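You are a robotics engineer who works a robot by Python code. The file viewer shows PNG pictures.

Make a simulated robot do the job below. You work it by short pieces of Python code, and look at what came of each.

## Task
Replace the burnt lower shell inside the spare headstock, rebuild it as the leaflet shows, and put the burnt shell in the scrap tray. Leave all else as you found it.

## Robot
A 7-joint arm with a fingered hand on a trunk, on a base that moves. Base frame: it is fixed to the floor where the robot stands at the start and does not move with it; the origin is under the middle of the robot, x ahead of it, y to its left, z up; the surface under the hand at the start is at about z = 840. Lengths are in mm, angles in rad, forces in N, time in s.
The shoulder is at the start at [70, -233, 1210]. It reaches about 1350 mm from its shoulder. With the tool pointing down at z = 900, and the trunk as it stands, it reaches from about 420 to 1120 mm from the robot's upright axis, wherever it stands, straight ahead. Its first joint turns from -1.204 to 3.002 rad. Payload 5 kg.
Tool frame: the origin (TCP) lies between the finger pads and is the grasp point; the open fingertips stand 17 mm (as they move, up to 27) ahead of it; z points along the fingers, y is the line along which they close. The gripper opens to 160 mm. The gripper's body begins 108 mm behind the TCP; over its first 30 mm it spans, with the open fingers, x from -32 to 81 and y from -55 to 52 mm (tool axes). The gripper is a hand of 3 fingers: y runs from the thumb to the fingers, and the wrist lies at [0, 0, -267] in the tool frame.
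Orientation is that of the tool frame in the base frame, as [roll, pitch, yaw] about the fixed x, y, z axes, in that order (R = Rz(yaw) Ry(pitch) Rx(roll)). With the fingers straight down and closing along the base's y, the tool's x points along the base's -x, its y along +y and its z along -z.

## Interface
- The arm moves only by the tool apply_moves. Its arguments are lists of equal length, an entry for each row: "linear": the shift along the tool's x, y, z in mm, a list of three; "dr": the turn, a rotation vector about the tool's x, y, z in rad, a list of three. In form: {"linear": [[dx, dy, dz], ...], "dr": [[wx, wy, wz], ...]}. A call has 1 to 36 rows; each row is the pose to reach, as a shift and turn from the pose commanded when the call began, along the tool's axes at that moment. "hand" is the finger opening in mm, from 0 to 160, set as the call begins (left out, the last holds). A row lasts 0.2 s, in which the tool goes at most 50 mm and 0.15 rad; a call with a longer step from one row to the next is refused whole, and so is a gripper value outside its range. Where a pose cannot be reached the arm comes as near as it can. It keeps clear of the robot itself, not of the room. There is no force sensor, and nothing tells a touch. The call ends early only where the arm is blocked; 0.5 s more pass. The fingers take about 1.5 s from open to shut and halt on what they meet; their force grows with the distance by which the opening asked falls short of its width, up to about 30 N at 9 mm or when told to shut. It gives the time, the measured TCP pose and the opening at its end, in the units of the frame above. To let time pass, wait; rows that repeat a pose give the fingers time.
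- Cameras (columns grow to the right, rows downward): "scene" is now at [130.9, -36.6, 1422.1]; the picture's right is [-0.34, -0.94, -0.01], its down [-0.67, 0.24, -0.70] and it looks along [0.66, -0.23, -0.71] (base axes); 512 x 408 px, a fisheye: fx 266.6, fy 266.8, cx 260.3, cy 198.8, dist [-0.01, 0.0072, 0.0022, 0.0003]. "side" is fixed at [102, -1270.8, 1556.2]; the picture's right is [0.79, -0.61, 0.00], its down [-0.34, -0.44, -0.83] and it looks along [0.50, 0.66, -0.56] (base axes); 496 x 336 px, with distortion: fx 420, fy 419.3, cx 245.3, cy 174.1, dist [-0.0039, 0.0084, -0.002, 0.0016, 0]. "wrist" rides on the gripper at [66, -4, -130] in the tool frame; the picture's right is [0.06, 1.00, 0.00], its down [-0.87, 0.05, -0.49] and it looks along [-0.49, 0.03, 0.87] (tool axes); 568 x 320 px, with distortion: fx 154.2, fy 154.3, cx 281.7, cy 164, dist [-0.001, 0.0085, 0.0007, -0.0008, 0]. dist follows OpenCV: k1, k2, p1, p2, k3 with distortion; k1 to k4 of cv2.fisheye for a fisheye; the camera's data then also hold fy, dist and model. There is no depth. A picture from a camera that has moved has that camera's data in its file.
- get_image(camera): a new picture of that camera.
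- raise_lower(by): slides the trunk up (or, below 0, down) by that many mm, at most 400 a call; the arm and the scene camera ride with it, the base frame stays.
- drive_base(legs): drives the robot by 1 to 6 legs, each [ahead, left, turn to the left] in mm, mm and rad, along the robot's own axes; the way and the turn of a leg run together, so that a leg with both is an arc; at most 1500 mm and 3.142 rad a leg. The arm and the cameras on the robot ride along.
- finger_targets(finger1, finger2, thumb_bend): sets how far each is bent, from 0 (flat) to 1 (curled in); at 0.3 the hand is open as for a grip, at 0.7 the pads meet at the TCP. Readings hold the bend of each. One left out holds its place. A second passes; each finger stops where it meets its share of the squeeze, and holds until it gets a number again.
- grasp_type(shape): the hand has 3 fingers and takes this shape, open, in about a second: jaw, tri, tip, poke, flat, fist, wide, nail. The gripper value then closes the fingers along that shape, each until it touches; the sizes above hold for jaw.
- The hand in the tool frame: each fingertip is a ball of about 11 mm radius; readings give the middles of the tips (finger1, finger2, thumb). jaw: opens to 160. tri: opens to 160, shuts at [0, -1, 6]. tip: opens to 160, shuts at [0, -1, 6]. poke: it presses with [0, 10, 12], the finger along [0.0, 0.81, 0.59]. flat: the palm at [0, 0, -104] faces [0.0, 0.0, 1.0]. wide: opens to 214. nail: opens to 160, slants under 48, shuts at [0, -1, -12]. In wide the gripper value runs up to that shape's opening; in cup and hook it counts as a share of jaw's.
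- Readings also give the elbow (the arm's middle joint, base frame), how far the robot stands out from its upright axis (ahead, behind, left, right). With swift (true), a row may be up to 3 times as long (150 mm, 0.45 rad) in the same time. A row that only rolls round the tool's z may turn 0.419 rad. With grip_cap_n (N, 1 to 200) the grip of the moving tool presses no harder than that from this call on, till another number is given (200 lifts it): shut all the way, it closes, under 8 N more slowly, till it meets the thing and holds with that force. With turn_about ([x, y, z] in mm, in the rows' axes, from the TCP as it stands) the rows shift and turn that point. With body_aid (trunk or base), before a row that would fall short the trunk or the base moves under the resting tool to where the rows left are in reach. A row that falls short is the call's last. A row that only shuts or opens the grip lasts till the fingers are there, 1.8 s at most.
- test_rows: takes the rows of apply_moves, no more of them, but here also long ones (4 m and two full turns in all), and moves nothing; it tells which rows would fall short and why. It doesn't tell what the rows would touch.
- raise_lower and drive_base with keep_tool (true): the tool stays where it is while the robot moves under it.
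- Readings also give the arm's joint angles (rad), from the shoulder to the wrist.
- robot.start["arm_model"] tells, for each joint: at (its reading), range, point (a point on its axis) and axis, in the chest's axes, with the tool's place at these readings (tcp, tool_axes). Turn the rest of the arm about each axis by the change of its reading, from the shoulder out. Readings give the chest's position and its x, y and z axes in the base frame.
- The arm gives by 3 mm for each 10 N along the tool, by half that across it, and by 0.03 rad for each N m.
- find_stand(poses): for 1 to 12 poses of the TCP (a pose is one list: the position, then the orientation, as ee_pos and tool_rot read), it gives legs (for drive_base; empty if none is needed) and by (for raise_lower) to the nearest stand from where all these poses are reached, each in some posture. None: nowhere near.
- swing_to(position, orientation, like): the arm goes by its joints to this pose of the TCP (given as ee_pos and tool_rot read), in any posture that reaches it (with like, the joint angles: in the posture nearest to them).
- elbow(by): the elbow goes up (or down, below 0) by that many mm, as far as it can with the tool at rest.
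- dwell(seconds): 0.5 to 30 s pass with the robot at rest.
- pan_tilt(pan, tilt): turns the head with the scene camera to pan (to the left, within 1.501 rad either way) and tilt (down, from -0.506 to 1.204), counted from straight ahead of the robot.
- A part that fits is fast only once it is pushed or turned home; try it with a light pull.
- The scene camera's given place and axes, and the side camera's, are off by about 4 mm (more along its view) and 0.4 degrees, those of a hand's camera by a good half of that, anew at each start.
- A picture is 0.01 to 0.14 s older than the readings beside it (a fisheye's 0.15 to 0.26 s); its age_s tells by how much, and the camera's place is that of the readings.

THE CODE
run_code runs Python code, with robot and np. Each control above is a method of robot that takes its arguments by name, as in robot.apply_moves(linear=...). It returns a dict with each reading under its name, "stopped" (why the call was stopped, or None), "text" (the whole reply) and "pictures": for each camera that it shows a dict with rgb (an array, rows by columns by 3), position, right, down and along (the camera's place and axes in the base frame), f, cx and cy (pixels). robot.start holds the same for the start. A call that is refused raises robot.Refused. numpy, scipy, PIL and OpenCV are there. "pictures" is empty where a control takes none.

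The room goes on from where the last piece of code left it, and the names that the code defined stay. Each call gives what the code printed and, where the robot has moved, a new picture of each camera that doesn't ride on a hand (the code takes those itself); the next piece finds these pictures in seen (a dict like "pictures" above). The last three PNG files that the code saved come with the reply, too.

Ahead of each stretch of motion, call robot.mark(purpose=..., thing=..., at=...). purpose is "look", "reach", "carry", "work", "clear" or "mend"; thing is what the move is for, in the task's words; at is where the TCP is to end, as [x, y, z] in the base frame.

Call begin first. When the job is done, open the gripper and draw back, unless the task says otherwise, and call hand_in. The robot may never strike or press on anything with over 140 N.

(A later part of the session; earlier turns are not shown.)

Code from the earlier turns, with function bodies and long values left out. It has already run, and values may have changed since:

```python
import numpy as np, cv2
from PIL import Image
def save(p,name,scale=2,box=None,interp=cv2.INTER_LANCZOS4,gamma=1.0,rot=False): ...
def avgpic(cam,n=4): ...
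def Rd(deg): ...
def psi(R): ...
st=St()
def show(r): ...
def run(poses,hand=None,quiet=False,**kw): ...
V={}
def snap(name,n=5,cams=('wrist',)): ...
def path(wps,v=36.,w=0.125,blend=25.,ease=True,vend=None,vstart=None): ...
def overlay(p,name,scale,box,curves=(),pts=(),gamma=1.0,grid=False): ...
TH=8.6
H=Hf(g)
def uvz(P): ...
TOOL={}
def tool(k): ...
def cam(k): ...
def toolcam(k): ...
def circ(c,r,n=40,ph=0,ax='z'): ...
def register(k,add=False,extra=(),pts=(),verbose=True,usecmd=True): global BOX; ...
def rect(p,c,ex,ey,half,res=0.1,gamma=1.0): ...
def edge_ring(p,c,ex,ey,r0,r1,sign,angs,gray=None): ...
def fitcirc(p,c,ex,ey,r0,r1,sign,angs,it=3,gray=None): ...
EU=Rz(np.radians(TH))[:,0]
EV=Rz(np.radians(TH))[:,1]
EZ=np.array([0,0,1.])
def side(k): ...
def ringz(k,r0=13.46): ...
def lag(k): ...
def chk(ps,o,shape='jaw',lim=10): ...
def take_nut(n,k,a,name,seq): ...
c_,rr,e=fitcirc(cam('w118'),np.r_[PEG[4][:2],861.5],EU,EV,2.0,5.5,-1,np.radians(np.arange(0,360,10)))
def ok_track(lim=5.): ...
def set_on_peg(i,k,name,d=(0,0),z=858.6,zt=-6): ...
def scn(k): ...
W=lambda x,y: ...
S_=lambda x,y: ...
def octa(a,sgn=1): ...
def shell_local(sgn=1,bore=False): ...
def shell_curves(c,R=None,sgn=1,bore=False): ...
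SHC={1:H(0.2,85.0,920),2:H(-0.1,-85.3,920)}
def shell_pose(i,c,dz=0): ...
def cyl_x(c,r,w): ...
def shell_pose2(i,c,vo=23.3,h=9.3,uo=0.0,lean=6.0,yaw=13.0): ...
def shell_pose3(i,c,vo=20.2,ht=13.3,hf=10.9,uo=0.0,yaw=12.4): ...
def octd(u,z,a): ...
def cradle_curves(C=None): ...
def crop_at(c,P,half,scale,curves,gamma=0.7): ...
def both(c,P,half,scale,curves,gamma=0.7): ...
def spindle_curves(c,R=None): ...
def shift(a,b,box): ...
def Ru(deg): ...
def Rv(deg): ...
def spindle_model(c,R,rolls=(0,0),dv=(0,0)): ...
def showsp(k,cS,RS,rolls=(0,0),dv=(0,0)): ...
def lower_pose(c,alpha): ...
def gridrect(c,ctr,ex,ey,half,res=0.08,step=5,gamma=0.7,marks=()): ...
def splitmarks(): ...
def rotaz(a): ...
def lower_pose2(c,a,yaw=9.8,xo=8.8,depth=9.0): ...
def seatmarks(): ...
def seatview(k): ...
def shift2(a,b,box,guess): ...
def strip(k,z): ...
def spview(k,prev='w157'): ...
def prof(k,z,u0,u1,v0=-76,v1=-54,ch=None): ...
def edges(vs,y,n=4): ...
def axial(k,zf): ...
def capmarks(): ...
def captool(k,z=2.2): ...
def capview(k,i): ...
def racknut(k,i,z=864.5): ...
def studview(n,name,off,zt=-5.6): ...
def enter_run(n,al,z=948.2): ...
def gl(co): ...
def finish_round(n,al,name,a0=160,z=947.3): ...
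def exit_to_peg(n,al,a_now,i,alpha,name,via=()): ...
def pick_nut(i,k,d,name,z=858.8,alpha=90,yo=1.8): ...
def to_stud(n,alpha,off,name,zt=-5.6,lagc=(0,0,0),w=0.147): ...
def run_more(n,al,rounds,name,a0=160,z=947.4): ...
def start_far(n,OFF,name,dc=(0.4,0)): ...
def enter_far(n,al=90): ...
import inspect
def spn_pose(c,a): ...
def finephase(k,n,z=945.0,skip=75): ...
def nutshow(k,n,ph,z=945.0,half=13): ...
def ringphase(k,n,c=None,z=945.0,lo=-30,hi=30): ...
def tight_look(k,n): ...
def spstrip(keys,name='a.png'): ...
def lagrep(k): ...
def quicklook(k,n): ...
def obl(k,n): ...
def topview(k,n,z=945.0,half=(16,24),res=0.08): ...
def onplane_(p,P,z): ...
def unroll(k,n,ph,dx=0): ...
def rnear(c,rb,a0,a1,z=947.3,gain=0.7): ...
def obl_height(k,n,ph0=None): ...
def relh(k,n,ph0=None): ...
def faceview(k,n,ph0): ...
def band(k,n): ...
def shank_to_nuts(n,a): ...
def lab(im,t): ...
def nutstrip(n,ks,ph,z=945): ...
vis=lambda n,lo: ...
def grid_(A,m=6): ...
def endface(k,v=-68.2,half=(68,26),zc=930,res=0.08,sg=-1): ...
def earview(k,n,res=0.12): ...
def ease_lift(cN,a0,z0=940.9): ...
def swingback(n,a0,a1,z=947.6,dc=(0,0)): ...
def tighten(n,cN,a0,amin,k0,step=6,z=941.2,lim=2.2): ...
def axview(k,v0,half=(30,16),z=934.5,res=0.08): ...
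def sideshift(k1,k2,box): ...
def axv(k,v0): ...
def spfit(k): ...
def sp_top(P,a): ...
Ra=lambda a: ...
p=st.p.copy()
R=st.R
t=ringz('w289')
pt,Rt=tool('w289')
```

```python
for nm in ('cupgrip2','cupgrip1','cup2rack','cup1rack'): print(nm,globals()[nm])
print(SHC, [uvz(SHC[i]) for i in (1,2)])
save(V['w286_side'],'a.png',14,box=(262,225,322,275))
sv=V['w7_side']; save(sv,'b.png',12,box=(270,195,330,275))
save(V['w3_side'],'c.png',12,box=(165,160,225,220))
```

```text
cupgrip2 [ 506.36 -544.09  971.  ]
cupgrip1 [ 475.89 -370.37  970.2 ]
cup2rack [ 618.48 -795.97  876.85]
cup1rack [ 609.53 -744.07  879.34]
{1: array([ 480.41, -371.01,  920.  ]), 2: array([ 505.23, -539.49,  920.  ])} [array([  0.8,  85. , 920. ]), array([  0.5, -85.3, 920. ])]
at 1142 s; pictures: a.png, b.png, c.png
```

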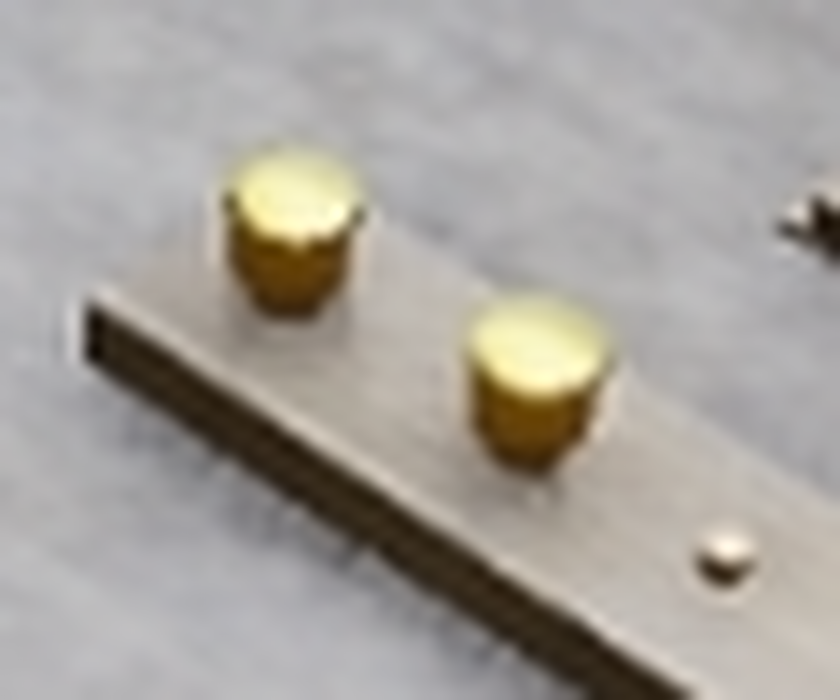

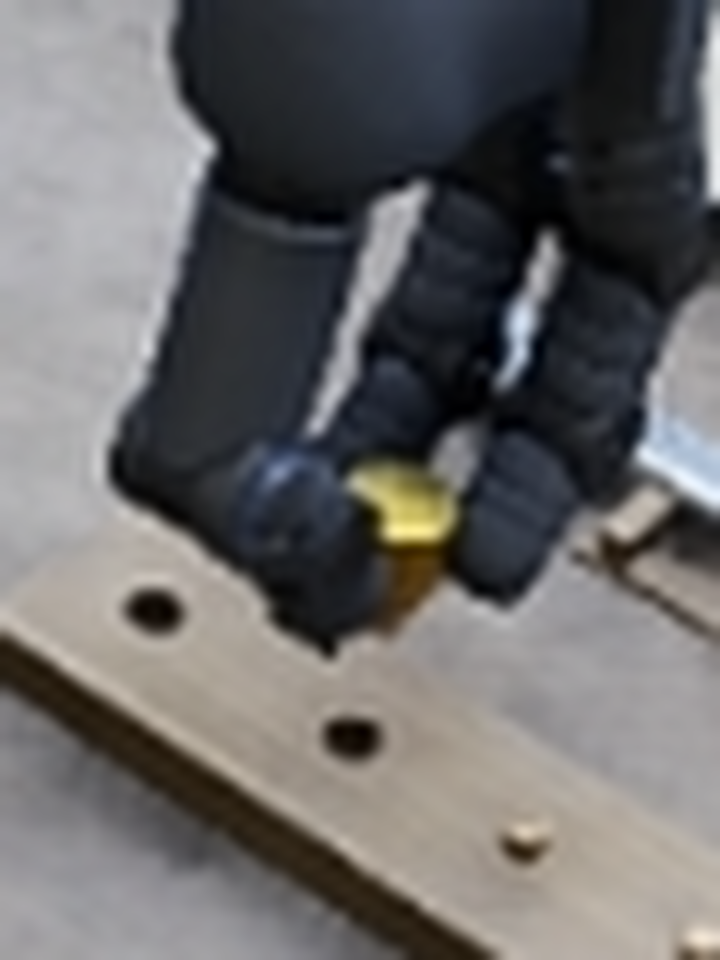

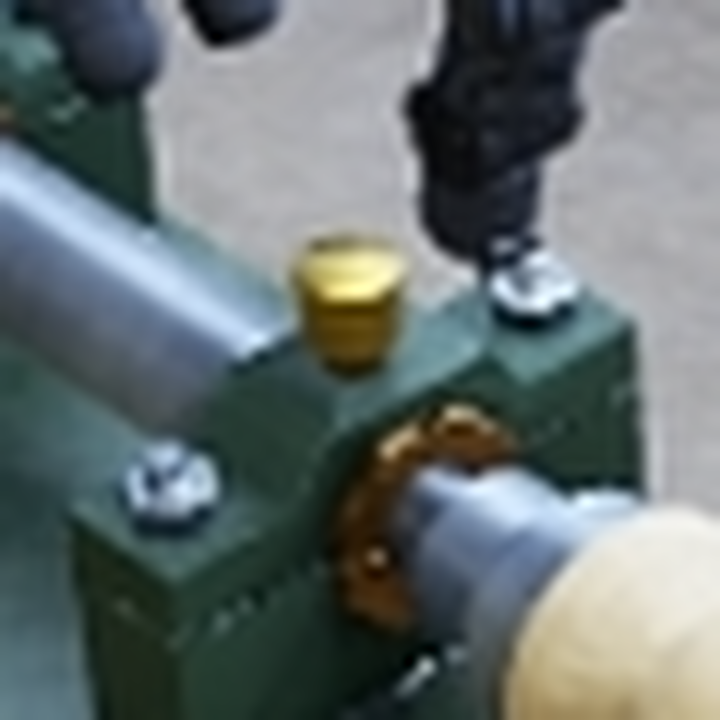

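```python
def yel(p):
    r=p['rgb'].astype(np.float32); return cv2.GaussianBlur(0.5*(r[...,0]+r[...,1])-0.9*r[...,2]+0.25*r.mean(2),(0,0),0.4)
def lidfit(p,c,ex,ey,angs=None):
    angs=np.radians(np.arange(0,360,8)) if angs is None else angs
    return fitcirc(p,c,ex,ey,8.0,14.0,-1,angs,gray=yel(p))
for k in ('w2','w3','w4','w9','w10','w11','w12'):
    if k not in TOOL: register(k,verbose=False)
def lidrays(keys,c0,zs=(972,975,978,981)):
    for z in zs:
        o=[]
        for k in keys:
            p=cam(k); d=np.r_[c0[:2],z]-p['position']; a0=np.arctan2(d[1],d[0])
            c,rr,e=lidfit(p,np.r_[c0[:2],z],[1,0,0],[0,1,0],a0+np.radians(np.arange(-120,121,6))); o.append((uvz(c)[:2].round(2).tolist(),round(rr,2)))
        print(z,o)
lidrays(('w2','w3','w4','w9'),SHC[2]); print(); lidrays(('w4','w9','w10'),SHC[1])
Image.fromarray(np.hstack([rect(cam(k),np.r_[c0[:2],977],EU,EV,20,0.1) for k,c0 in (('w2',SHC[2]),('w3',SHC[2]),('w4',SHC[2]),('w9',SHC[1]))])).save('a.png')
# oil holes now
for k,i in (('w286',2),('w228b',2),('w237b',1)):
    c,rr,e=fitcirc(cam(k),np.r_[SHC[i][:2],950.4],EU,EV,2.0,6.5,1,np.radians(np.arange(0,360,10))); print(k,i,uvz(c),rr)
```

```text
code30:17: RuntimeWarning: invalid value encountered in scalar divide
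  gr=np.gradient(I)*sign; k=gr.argmax(); wv=np.clip(gr-0.5*gr[k],0,None)*(np.abs(rs-rs[k])<1.5); out.append(((wv*rs).sum()/wv.sum(),gr[k]/0.05))
Traceback (most recent call last):
  File "code357", line 15, in <module>
    lidrays(('w2','w3','w4','w9'),SHC[2]); print(); lidrays(('w4','w9','w10'),SHC[1])
    ~~~~~~~^^^^^^^^^^^^^^^^^^^^^^^^^^^^^^
  File "code357", line 13, in lidrays
    c,rr,e=lidfit(p,np.r_[c0[:2],z],[1,0,0],[0,1,0],a0+np.radians(np.arange(-120,121,6))); o.append((uvz(c)[:2].round(2).tolist(),round(rr,2)))
           ~~~~~~^^^^^^^^^^^^^^^^^^^^^^^^^^^^^^^^^^^^^^^^^^^^^^^^^^^^^^^^^^^^^^^^^^^^^^^^
  File "code357", line 5, in lidfit
    return fitcirc(p,c,ex,ey,8.0,14.0,-1,angs,gray=yel(p))
  File "code30", line 23, in fitcirc
    x=least_squares(lambda x:A@x-e[:,0],[e[:,0].mean(),0,0],loss='soft_l1',f_scale=0.2).x
      ~~~~~~~~~~~~~^^^^^^^^^^^^^^^^^^^^^^^^^^^^^^^^^^^^^^^^^^^^^^^^^^^^^^^^^^^^^^^^^^^^
ValueError: Initial guess is outside of provided bounds
at 1142 s; pictures: none, as the robot has not moved
```

```python
def lidrays(keys,c0,zs=(972,975,978,981)):
    for z in zs:
        o=[]
        for k in keys:
            p=cam(k); d=np.r_[c0[:2],z]-p['position']; a0=np.arctan2(d[1],d[0])
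            try:
                c,rr,e=lidfit(p,np.r_[c0[:2],z],[1,0,0],[0,1,0],a0+np.radians(np.arange(-120,121,6))); o.append((k,uvz(c)[:2].round(2).tolist(),round(float(rr),2)))
            except Exception: pass
        print(z,o)
lidrays(('w2','w3','w4'),SHC[2]); print(); lidrays(('w4','w9','w10'),SHC[1])
Image.fromarray(np.hstack([rect(cam(k),np.r_[c0[:2],977],EU,EV,20,0.1) for k,c0 in (('w2',SHC[2]),('w3',SHC[2]),('w4',SHC[2]),('w9',SHC[1]))])).save('a.png')
for k,i in (('w286',2),('w228b',2),('w237b',1)):
    c,rr,e=fitcirc(cam(k),np.r_[SHC[i][:2],950.4],EU,EV,2.0,6.5,1,np.radians(np.arange(0,360,10))); print(k,i,uvz(c),rr)
```

```text
972 [('w2', [0.73, -84.91], 10.97), ('w3', [0.97, -85.03], 11.08), ('w4', [0.86, -85.21], 11.13)]
975 [('w2', [-0.11, -85.57], 10.84), ('w3', [-0.17, -84.91], 10.89), ('w4', [-0.69, -85.4], 10.88)]
978 [('w2', [-0.94, -86.23], 10.7), ('w3', [-1.32, -84.78], 10.69), ('w4', [-2.24, -85.59], 10.62)]
981 [('w2', [-1.83, -86.88], 10.62), ('w3', [-2.46, -84.66], 10.5), ('w4', [-3.79, -85.78], 10.36)]

972 [('w4', [0.64, 86.16], 11.23), ('w9', [0.8, 84.99], 11.29), ('w10', [2.06, 83.69], 11.16)]
975 [('w4', [-0.74, 82.21], 10.82), ('w9', [0.69, 86.18], 11.09), ('w10', [1.83, 85.29], 10.9)]
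978 [('w9', [0.58, 87.35], 10.88), ('w10', [1.61, 86.89], 10.64)]
981 [('w9', [0.48, 88.49], 10.65), ('w10', [1.31, 88.37], 10.44)]
w286 2 [  0.81 -84.66 950.4 ] 3.853624803065434
w228b 2 [  0.05 -85.06 950.4 ] 3.772464605774911
w237b 1 [  0.33  85.91 950.4 ] 3.7601683710408453
at 1142 s; pictures: a.png
```

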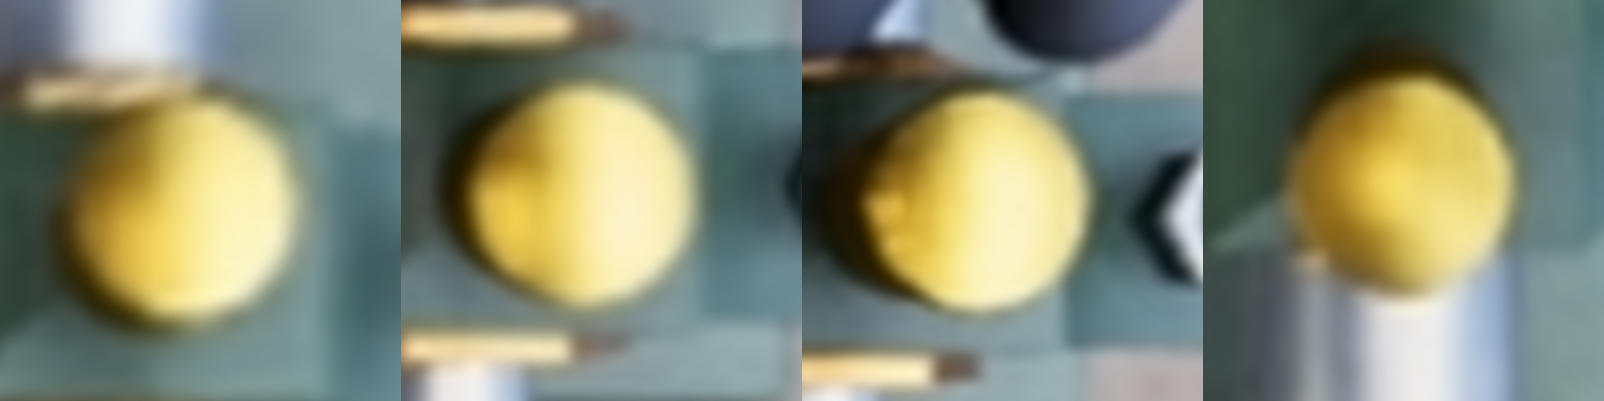

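```python
Rc=Rd(TH-90)
pg=H(79.8-3.6,-305.6,875.5)
robot.mark(purpose="reach",thing="oil cup",at=list(map(float,pg)))
p0=st.p.copy()
ps=path([(p0+EZ*42,st.R),(H(84,-312,950),Rc)],v=36,w=0.12,blend=30,vstart=[0.25,0.6],vend=[0.6,0.3,0.12]); chk(ps,34,'nail',10); print(len(ps))
r=run(ps,quiet=True)
r=robot.grasp_type(shape='jaw'); st.r=r; show(r)
snap('w290',6,cams=('wrist','side')); register('w290')
lidrays(('w290',),H(79.8,-305.6,0),(874,877,880)); lidrays(('w290',),H(79.4,-355.3,0),(874,877,880))
save(V['w290'],'a.png',3)
```

```text
9
t 1144.7 stop None pos [ 620.7 -751.1  950.5] psi -81.45 err [-0.54  0.3   0.5 ] rot mrad [-2.9 -1.   1.2] open 157.5 tips [[14.8, 85.7, 7.0], [-14.7, 86.1, 6.6], [0.5, -90.5, 5.4]] q [ 1.45  1.18 -1.79  1.38 -1.23  0.    1.64]
w290 matches 348 corr [ 0.77 -0.43 -0.92 -0.44 -0.3  -0.66] res px 0.25 actual-cmd [ 0.18 -0.65 -0.55] [-2.4 -1.5 -0. ]
874 [('w290', [79.96, -305.68], 10.53)]
877 [('w290', [79.98, -304.8], 10.38)]
880 [('w290', [80.0, -303.93], 10.23)]
874 [('w290', [80.29, -356.76], 10.31)]
877 [('w290', [80.31, -355.15], 10.17)]
880 [('w290', [80.32, -353.56], 10.01)]
at 1145 s; pictures: scene, side, a.png
```

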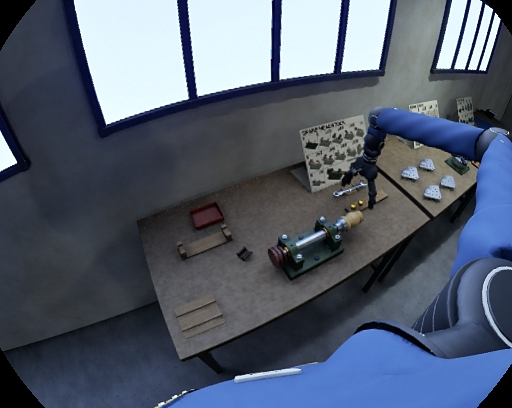

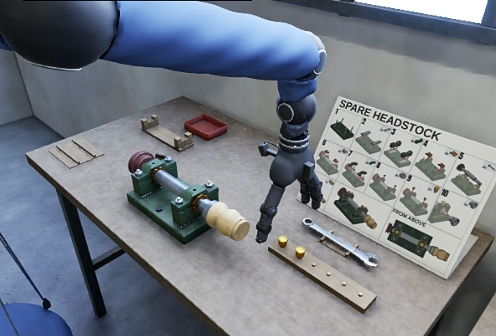

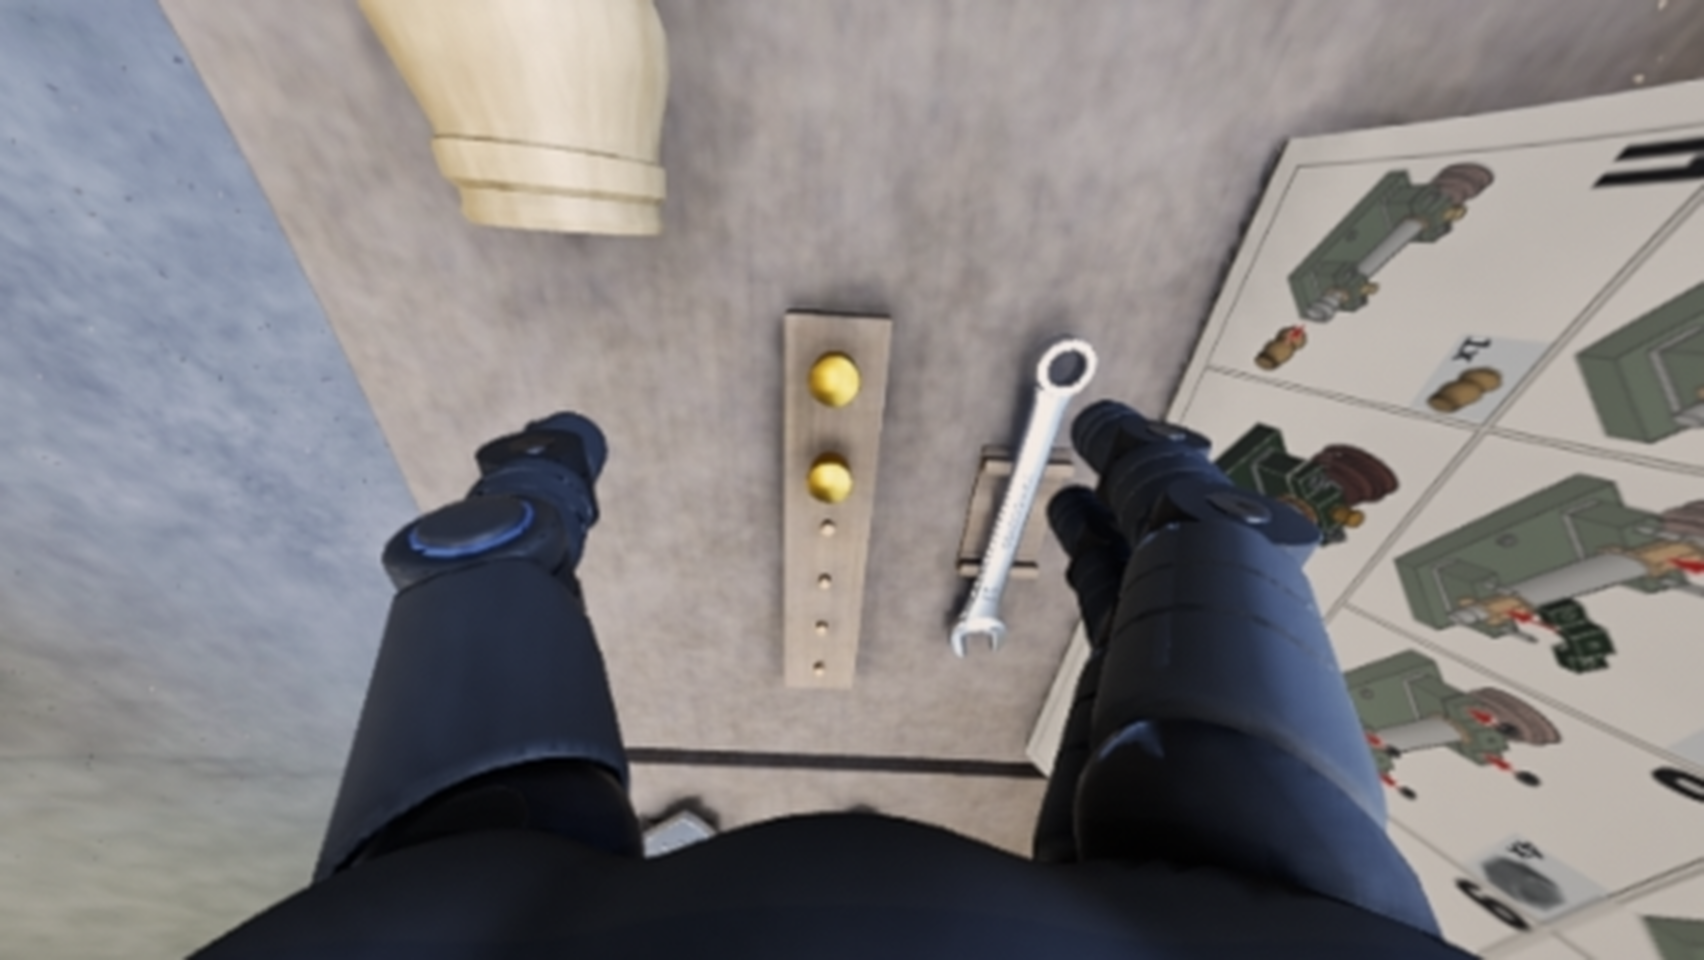

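```python
pg=H(80.0-3.4,-305.2,876.0)
ps=path([(pg+EZ*36,Rc),(pg+EZ*14,Rc)],v=11,blend=10,vstart=[0.4,0.8],vend=[0.7,0.35,0.12]); print(len(ps))
r=run(ps,hand=42,grip_cap_n=20)
snap('w291',6,cams=('wrist','side')); register('w291')
lidrays(('w290','w291'),H(79.8,-305.6,0),(872,874,876,878)); lidrays(('w290','w291'),H(79.4,-355.3,0),(872,874,876,878))
save(V['w291'],'a.png',6,box=(210,90,350,230))
```

```text
9
t 1147.0 stop None pos [ 612.  -746.5  889.9] psi -81.51 err [-0.92 -0.74 -0.1 ] rot mrad [-1.4  2.4  0.2] open 44.7 tips [[15.0, 28.6, 4.9], [-14.6, 28.1, 5.4], [0.1, -35.0, 4.5]] q [ 1.36  1.15 -1.81  1.35 -1.13 -0.    1.64]
w291 matches 208 corr [-0.01  0.17 -0.81 -1.02  1.01 -0.6 ] res px 0.3 actual-cmd [-0.06 -0.32 -0.9 ] [-2.7  2.8 -0.4]
872 [('w290', [79.95, -306.26], 10.63), ('w291', [80.08, -307.64], 11.29)]
874 [('w290', [79.96, -305.68], 10.53), ('w291', [80.0, -306.71], 11.14)]
876 [('w290', [79.98, -305.09], 10.43), ('w291', [79.92, -305.78], 10.99)]
878 [('w290', [79.99, -304.51], 10.33), ('w291', [79.85, -304.84], 10.83)]
872 [('w290', [80.27, -357.86], 10.41), ('w291', [81.96, -360.65], 9.35)]
874 [('w290', [80.29, -356.76], 10.31), ('w291', [82.08, -359.22], 9.06)]
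876 [('w290', [80.3, -355.7], 10.21), ('w291', [81.62, -357.64], 9.25)]
878 [('w290', [80.32, -354.62], 10.11), ('w291', [80.76, -355.36], 9.84)]
at 1147 s; pictures: scene, side, a.png
```

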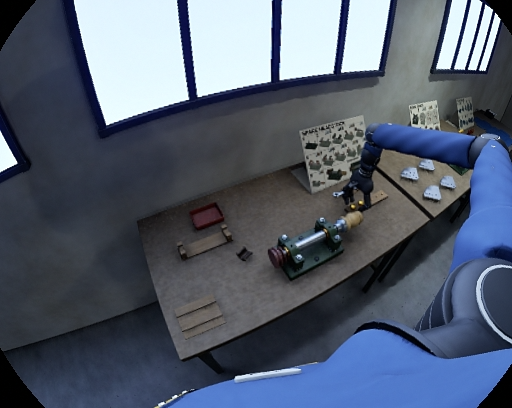

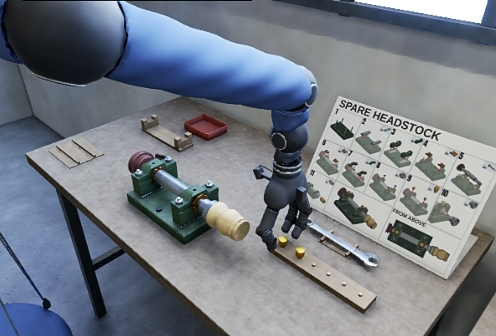

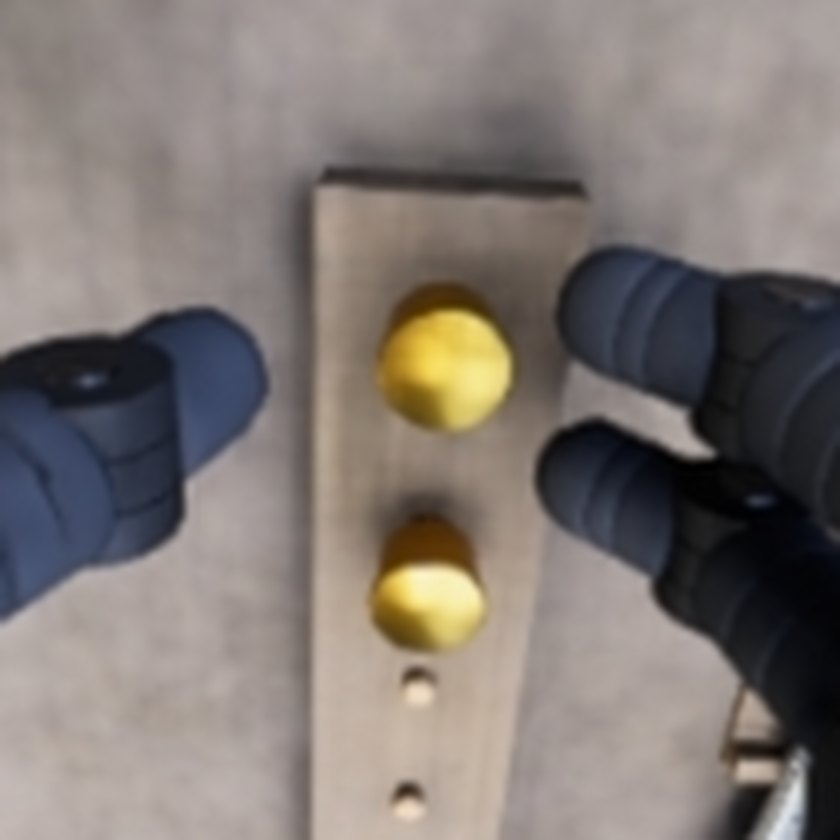

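```python
p=H(76.5,-305.2,876.4)
r=run([(st.p+(p-st.p)*t,Rc) for t in (0.25,0.62,0.88,1)],quiet=True)
r=run([(p,Rc)]*4,hand=0,grip_cap_n=16)
snap('w292',6,cams=('wrist','side')); register('w292')
def cupintool(k,z0=-1.0,c0=(0,3.5)):
    tc_=toolcam(k); o=None
    for z in (z0,):
        c,rr,e=lidfit(tc_,np.array([c0[0],c0[1],z]),[1,0,0],[0,1,0],np.radians(180+np.arange(-125,126,5)))
    print(k,'lid in tool',c.round(2),'r %.2f'%rr); return c,rr
for k,z in (('w5',-2),('w8',-2),('w10',-2.3),('w12',-2.3),('w292',-1)): cupintool(k,z)
save(V['w292'],'a.png',6,box=(210,90,350,230))
```

```text
t 1150.3 stop None pos [ 612.2 -744.4  876.1] psi -81.51 err [-0.62  1.38 -0.3 ] rot mrad [-1.4  2.4  0.2] open 11.4 tips [[14.7, 15.6, 6.0], [-15.5, 16.4, 6.2], [-0.1, -16.2, 3.8]] q [ 1.34  1.14 -1.81  1.34 -1.11 -0.    1.63]
w292 matches 176 corr [-0.11 -0.31  0.21 -1.66  0.83 -0.01] res px 0.31 actual-cmd [-0.87  0.49 -0.72] [-2.6  2.3 -0.4]
w5 lid in tool [-0.96  4.96 -2.  ] r 11.26
w8 lid in tool [-0.6   5.46 -2.  ] r 10.91
w10 lid in tool [-1.96  7.45 -2.3 ] r 11.13
w12 lid in tool [-1.83  7.54 -2.3 ] r 11.01
w292 lid in tool [-0.94  4.85 -1.  ] r 11.14
at 1150 s; pictures: scene, side, a.png
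```

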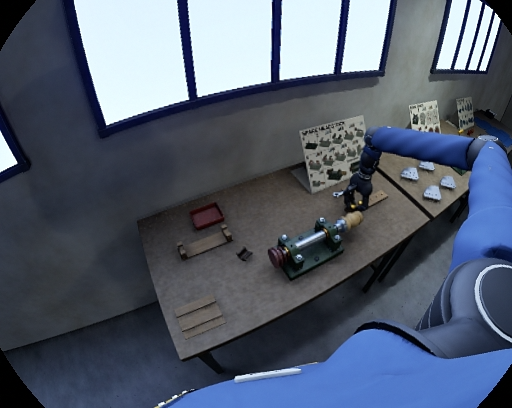

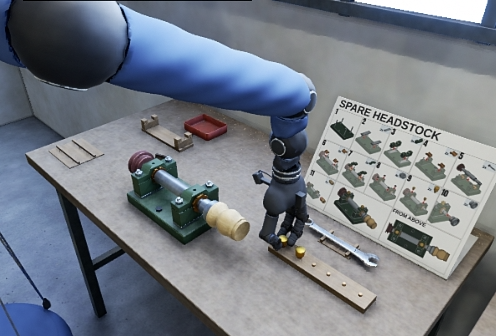

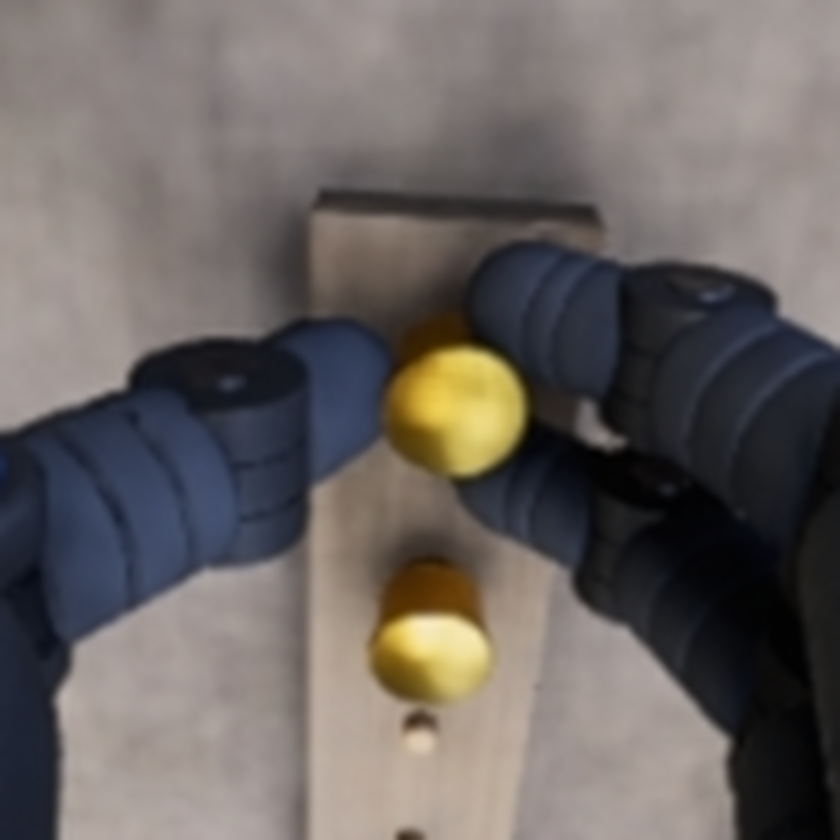

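```python
hole1=H(0.4,85.8,950.4)
ph_=hole1+Rc@np.array([0.5,-4.5,0])+EZ*(991-950.4)
robot.mark(purpose="carry",thing="oil cup",at=list(map(float,ph_-EZ*20)))
p0=st.p.copy()
ps=path([(p0+EZ*30,Rc),(H(74,-290,985),Rc),(H(30,-90,1008),Rc),(ph_+EZ*16-EV*8,Rc),(ph_,Rc)],v=38,blend=28,vstart=[0.06,0.18,0.4,0.7],vend=[0.6,0.3,0.12,0.04]); chk(ps,12,'jaw',12); print(len(ps))
r=run(ps)
snap('w293',8,cams=('wrist','side')); register('w293'); cupintool('w293',-1)
c_,rr,e=fitcirc(cam('w293'),hole1,EU,EV,2.0,6.5,1,np.radians(np.arange(0,360,10))); print('hole',uvz(c_),rr)
save(V['w293'],'a.png',10,box=(245,105,325,195),gamma=0.8); save(V['w293_side'],'b.png',14,box=(125,115,185,185),gamma=0.8)
```

```text
19
t 1155.0 stop None pos [ 474.9 -370.5  990.4] psi -81.51 err [-0.47 -0.06 -0.6 ] rot mrad [-1.4  2.4  0.2] open 11.3 tips [[15.0, 15.5, 5.9], [-14.4, 15.6, 6.4], [-0.1, -16.2, 3.8]] q [ 1.56  0.99 -1.91  2.16 -1.29 -0.2   2.56]
w293 matches 226 corr [-0.83 -0.32  0.47 -0.15 -0.02 -1.05] res px 0.24 actual-cmd [-0.57 -0.8   0.04] [-1.6  1.8 -0.8]
w293 lid in tool [-1.12  4.85 -1.  ] r 11.20
Traceback (most recent call last):
  File "code362", line 8, in <module>
    c_,rr,e=fitcirc(cam('w293'),hole1,EU,EV,2.0,6.5,1,np.radians(np.arange(0,360,10))); print('hole',uvz(c_),rr)
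            ~~~~~~~^^^^^^^^^^^^^^^^^^^^^^^^^^^^^^^^^^^^^^^^^^^^^^^^^^^^^^^^^^^^^^^^^^^
  File "code30", line 23, in fitcirc
    x=least_squares(lambda x:A@x-e[:,0],[e[:,0].mean(),0,0],loss='soft_l1',f_scale=0.2).x
      ~~~~~~~~~~~~~^^^^^^^^^^^^^^^^^^^^^^^^^^^^^^^^^^^^^^^^^^^^^^^^^^^^^^^^^^^^^^^^^^^^
ValueError: Initial guess is outside of provided bounds
at 1155 s; pictures: scene, side
```

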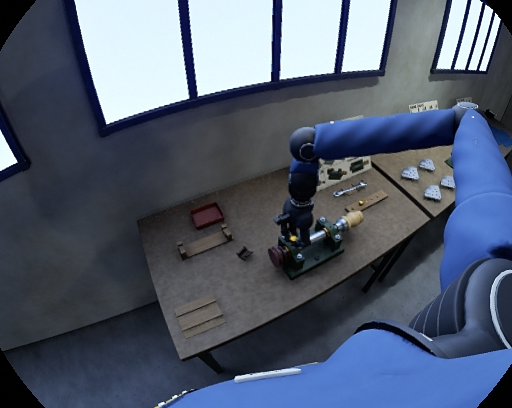

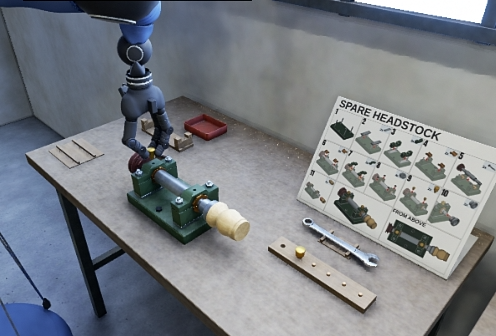

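```python
def cupcurves(k,lid,ax_=None,L=31.):
    pt,Rt=tool(k); ax_=np.array([0,0,1.]) if ax_ is None else ax_; cs=[]
    for d,rr in ((0,11.05),(15,9.5),(22.1,3.7),(L,3.7)):
        cs.append((pt+circ(lid+ax_*d,rr)@Rt.T,(0,255,255)))
    return cs
lid=np.array([-1.12,4.85,-1.])
a=overlay(cam('w293'),None,12,(262,112,312,185),curves=[circ(hole1,3.8)]+cupcurves('w293',lid),gamma=0.7)
b=overlay(cam('w293'),None,12,(262,112,312,185),gamma=0.6)
Image.fromarray(np.hstack([a,b])).save('a.png')
a=overlay(side('w293'),None,18,(135,135,175,180),curves=[circ(hole1,3.8)]+cupcurves('w293',lid),gamma=0.8); b=overlay(side('w293'),None,18,(135,135,175,180),gamma=0.7)
Image.fromarray(np.hstack([a,b])).save('b.png')
```

```text
at 1155 s; pictures: a.png, b.png
```

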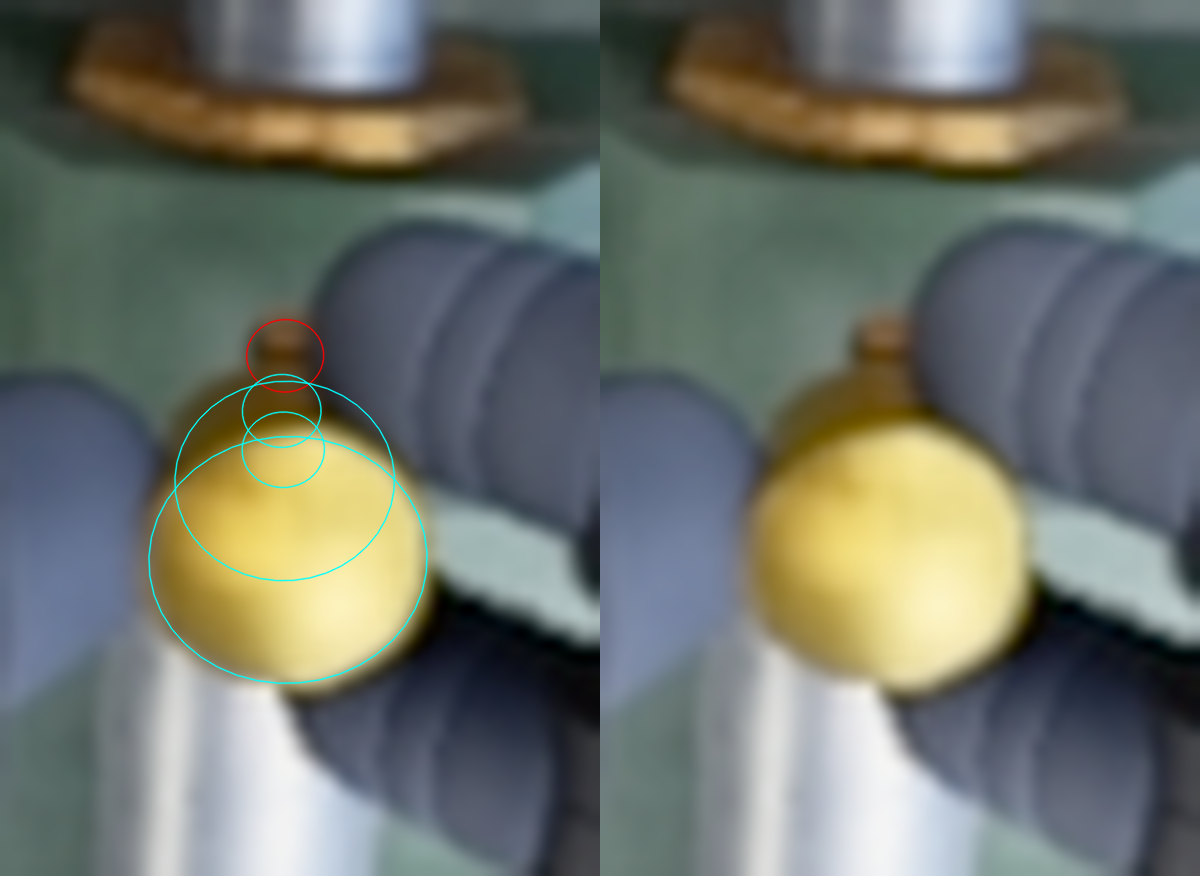

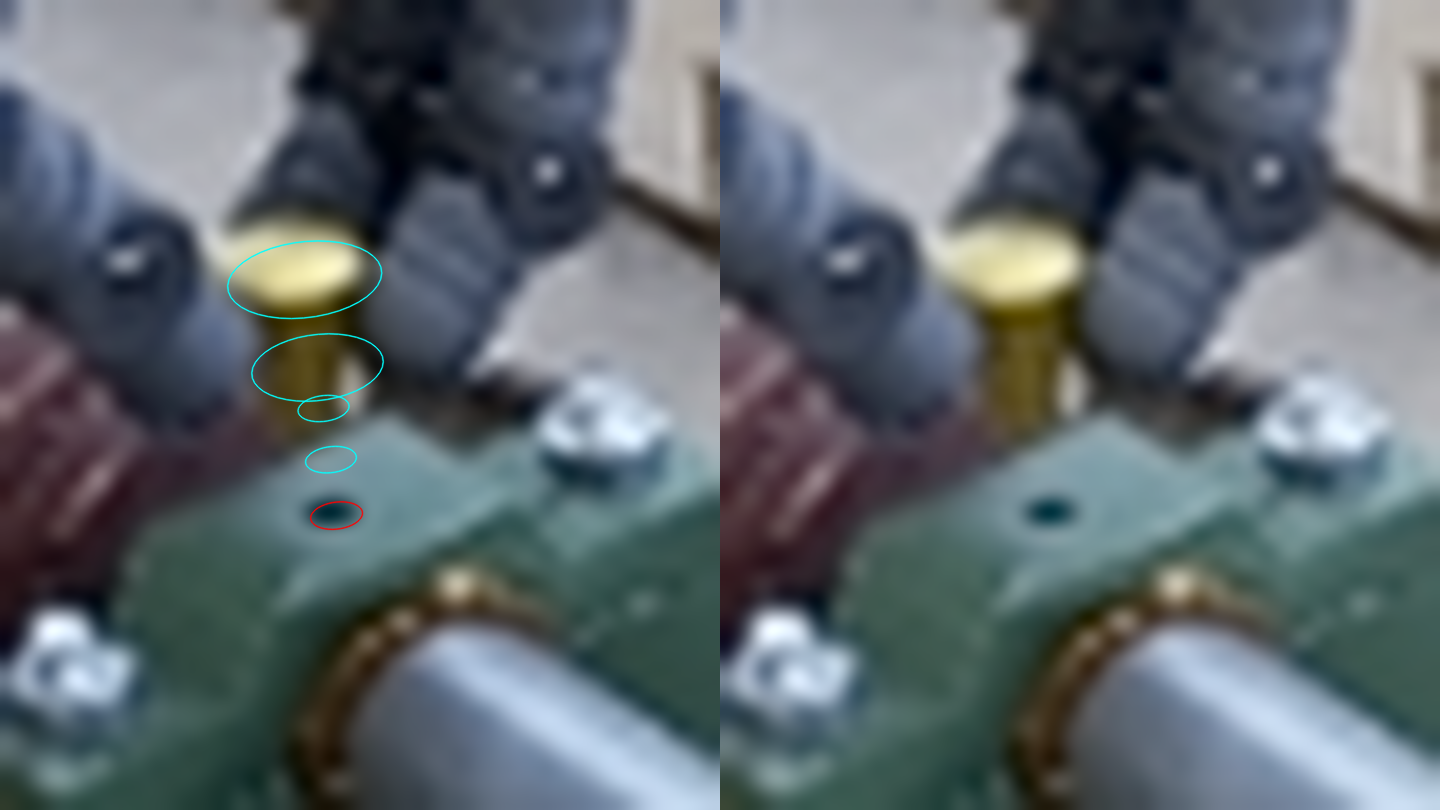

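```python
ims=[]
for k,l in (('w5',(-0.96,4.96,-2)),('w7',(-0.6,5.46,-2)),('w10',(-1.96,7.45,-2.3)),('w292',(-0.94,4.85,-1)),('w293',(-1.12,4.85,-1))):
    tc_=toolcam(k); l=np.array(l,float)
    im=overlay(tc_,None,11,(270,130,305,175),curves=[(circ(l+np.array([0,0,d]),rr),(0,255,255)) for d,rr in ((0,11.05),(17,9.8))],gamma=0.55)
    im2=overlay(tc_,None,11,(270,130,305,175),gamma=0.55); ims.append(np.vstack([im,im2]))
Image.fromarray(np.hstack(ims)).save('a.png')
p=avgpic('scene',8); V['w293_scene']=p; save(p,'b.png',16,box=(272,222,318,262),gamma=0.7)
```

```text
at 1155 s; pictures: a.png, b.png
```

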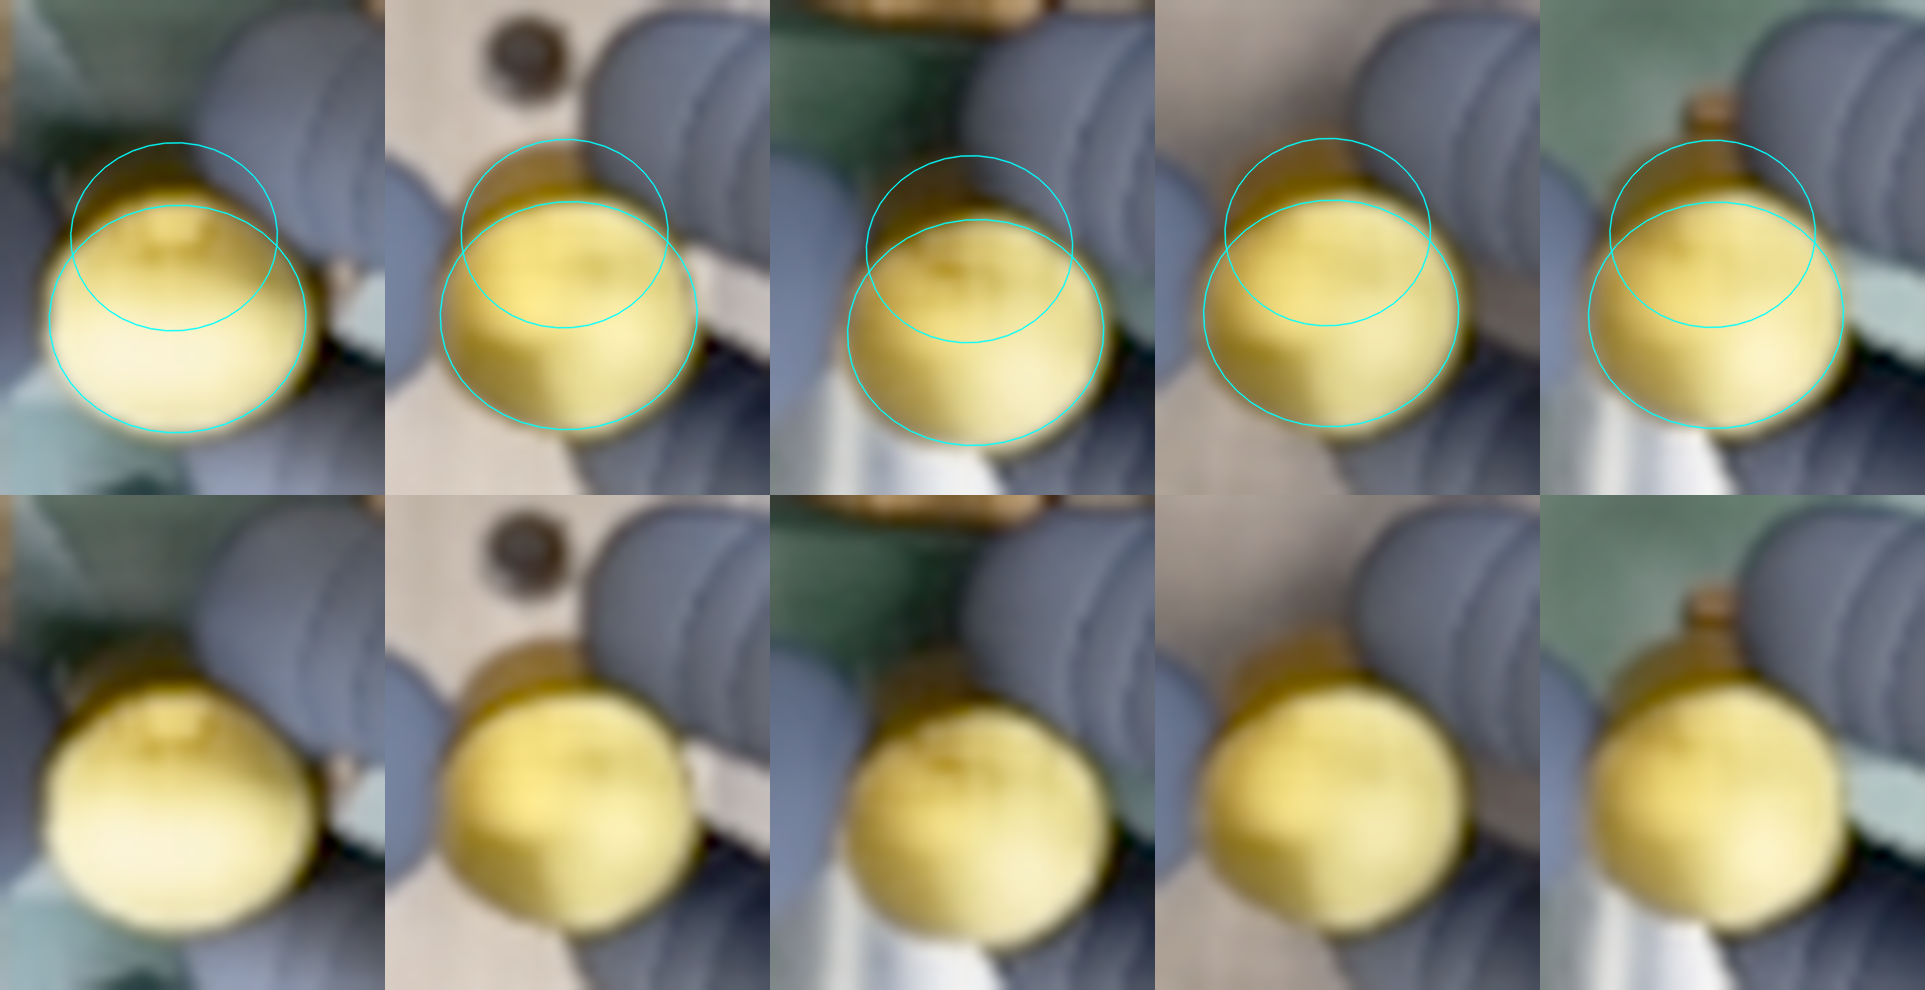

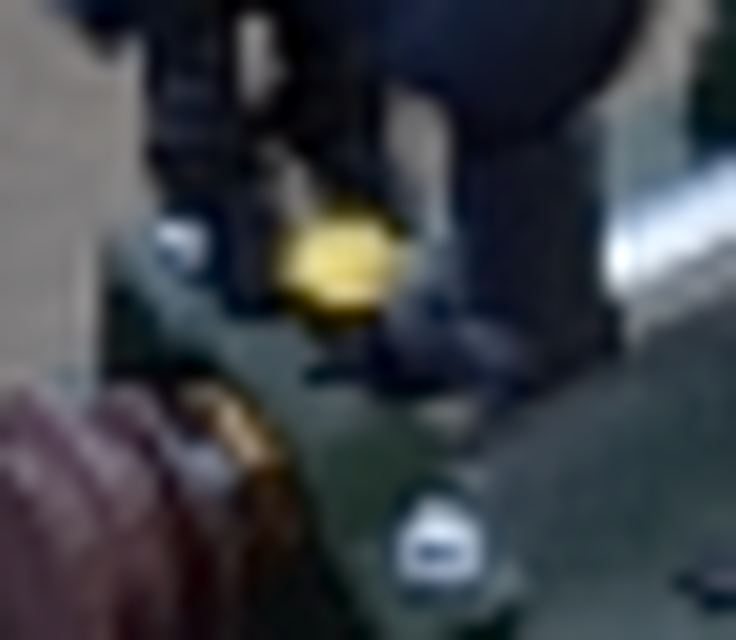

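```python
def cupoff(k,hole,stem=(-0.7,4.75,28.)):
    pt,Rt=tool(k); tip=pt+Rt@np.array(stem); d=hole-tip
    print(k,'tip',uvz(tip).round(2),'hole-tip (u,v)',(uvz(hole)-uvz(tip))[:2].round(2),'lag',(pt-V[k]['cmd'][0]).round(2),'meas',(V[k]['ee']-V[k]['cmd'][0]).round(2)); return np.r_[d[:2],0]
d=cupoff('w293',hole1)
p0=st.p.copy()
r=run([(p0+d*0.8*min(1,2*t)-EZ*9*t,Rc) for t in (0.15,0.5,0.85,1)])
snap('w294',8,cams=('wrist','side')); register('w294'); cupintool('w294',-1); d=cupoff('w294',hole1)
def cuppics(k,hole,box=(135,135,175,180)):
    a=overlay(cam(k),None,12,(262,112,312,185),curves=[circ(hole,3.8)],gamma=0.6)
    b=overlay(side(k),None,19.47,box,gamma=0.7)
    Image.fromarray(np.hstack([a[:870],b[:870]])).save('a.png')
cuppics('w294',hole1)
```

```text
w293 tip [ -0.09  84.85 963.03] hole-tip (u,v) [0.49 0.95] lag [-0.57 -0.8   0.04] meas [-0.47 -0.06 -0.6 ]
t 1156.2 stop None pos [ 475.  -369.5  981. ] psi -81.51 err [-0.64  0.14 -1.  ] rot mrad [-1.4  2.4  0.2] open 11.3 tips [[15.0, 15.5, 5.9], [-14.4, 15.6, 6.4], [-0.1, -16.2, 3.8]] q [ 1.54  0.99 -1.91  2.15 -1.28 -0.22  2.55]
w294 matches 229 corr [-0.15  0.33  0.78  0.03 -0.17 -0.66] res px 0.25 actual-cmd [-0.22 -0.25 -0.24] [-1.5  1.3 -1.1]
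w294 lid in tool [-1.02  4.91 -1.  ] r 11.18
w294 tip [  0.74  86.1  953.75] hole-tip (u,v) [-0.34 -0.3 ] lag [-0.22 -0.25 -0.24] meas [-0.64  0.14 -1.  ]
at 1156 s; pictures: scene, side, a.png
```

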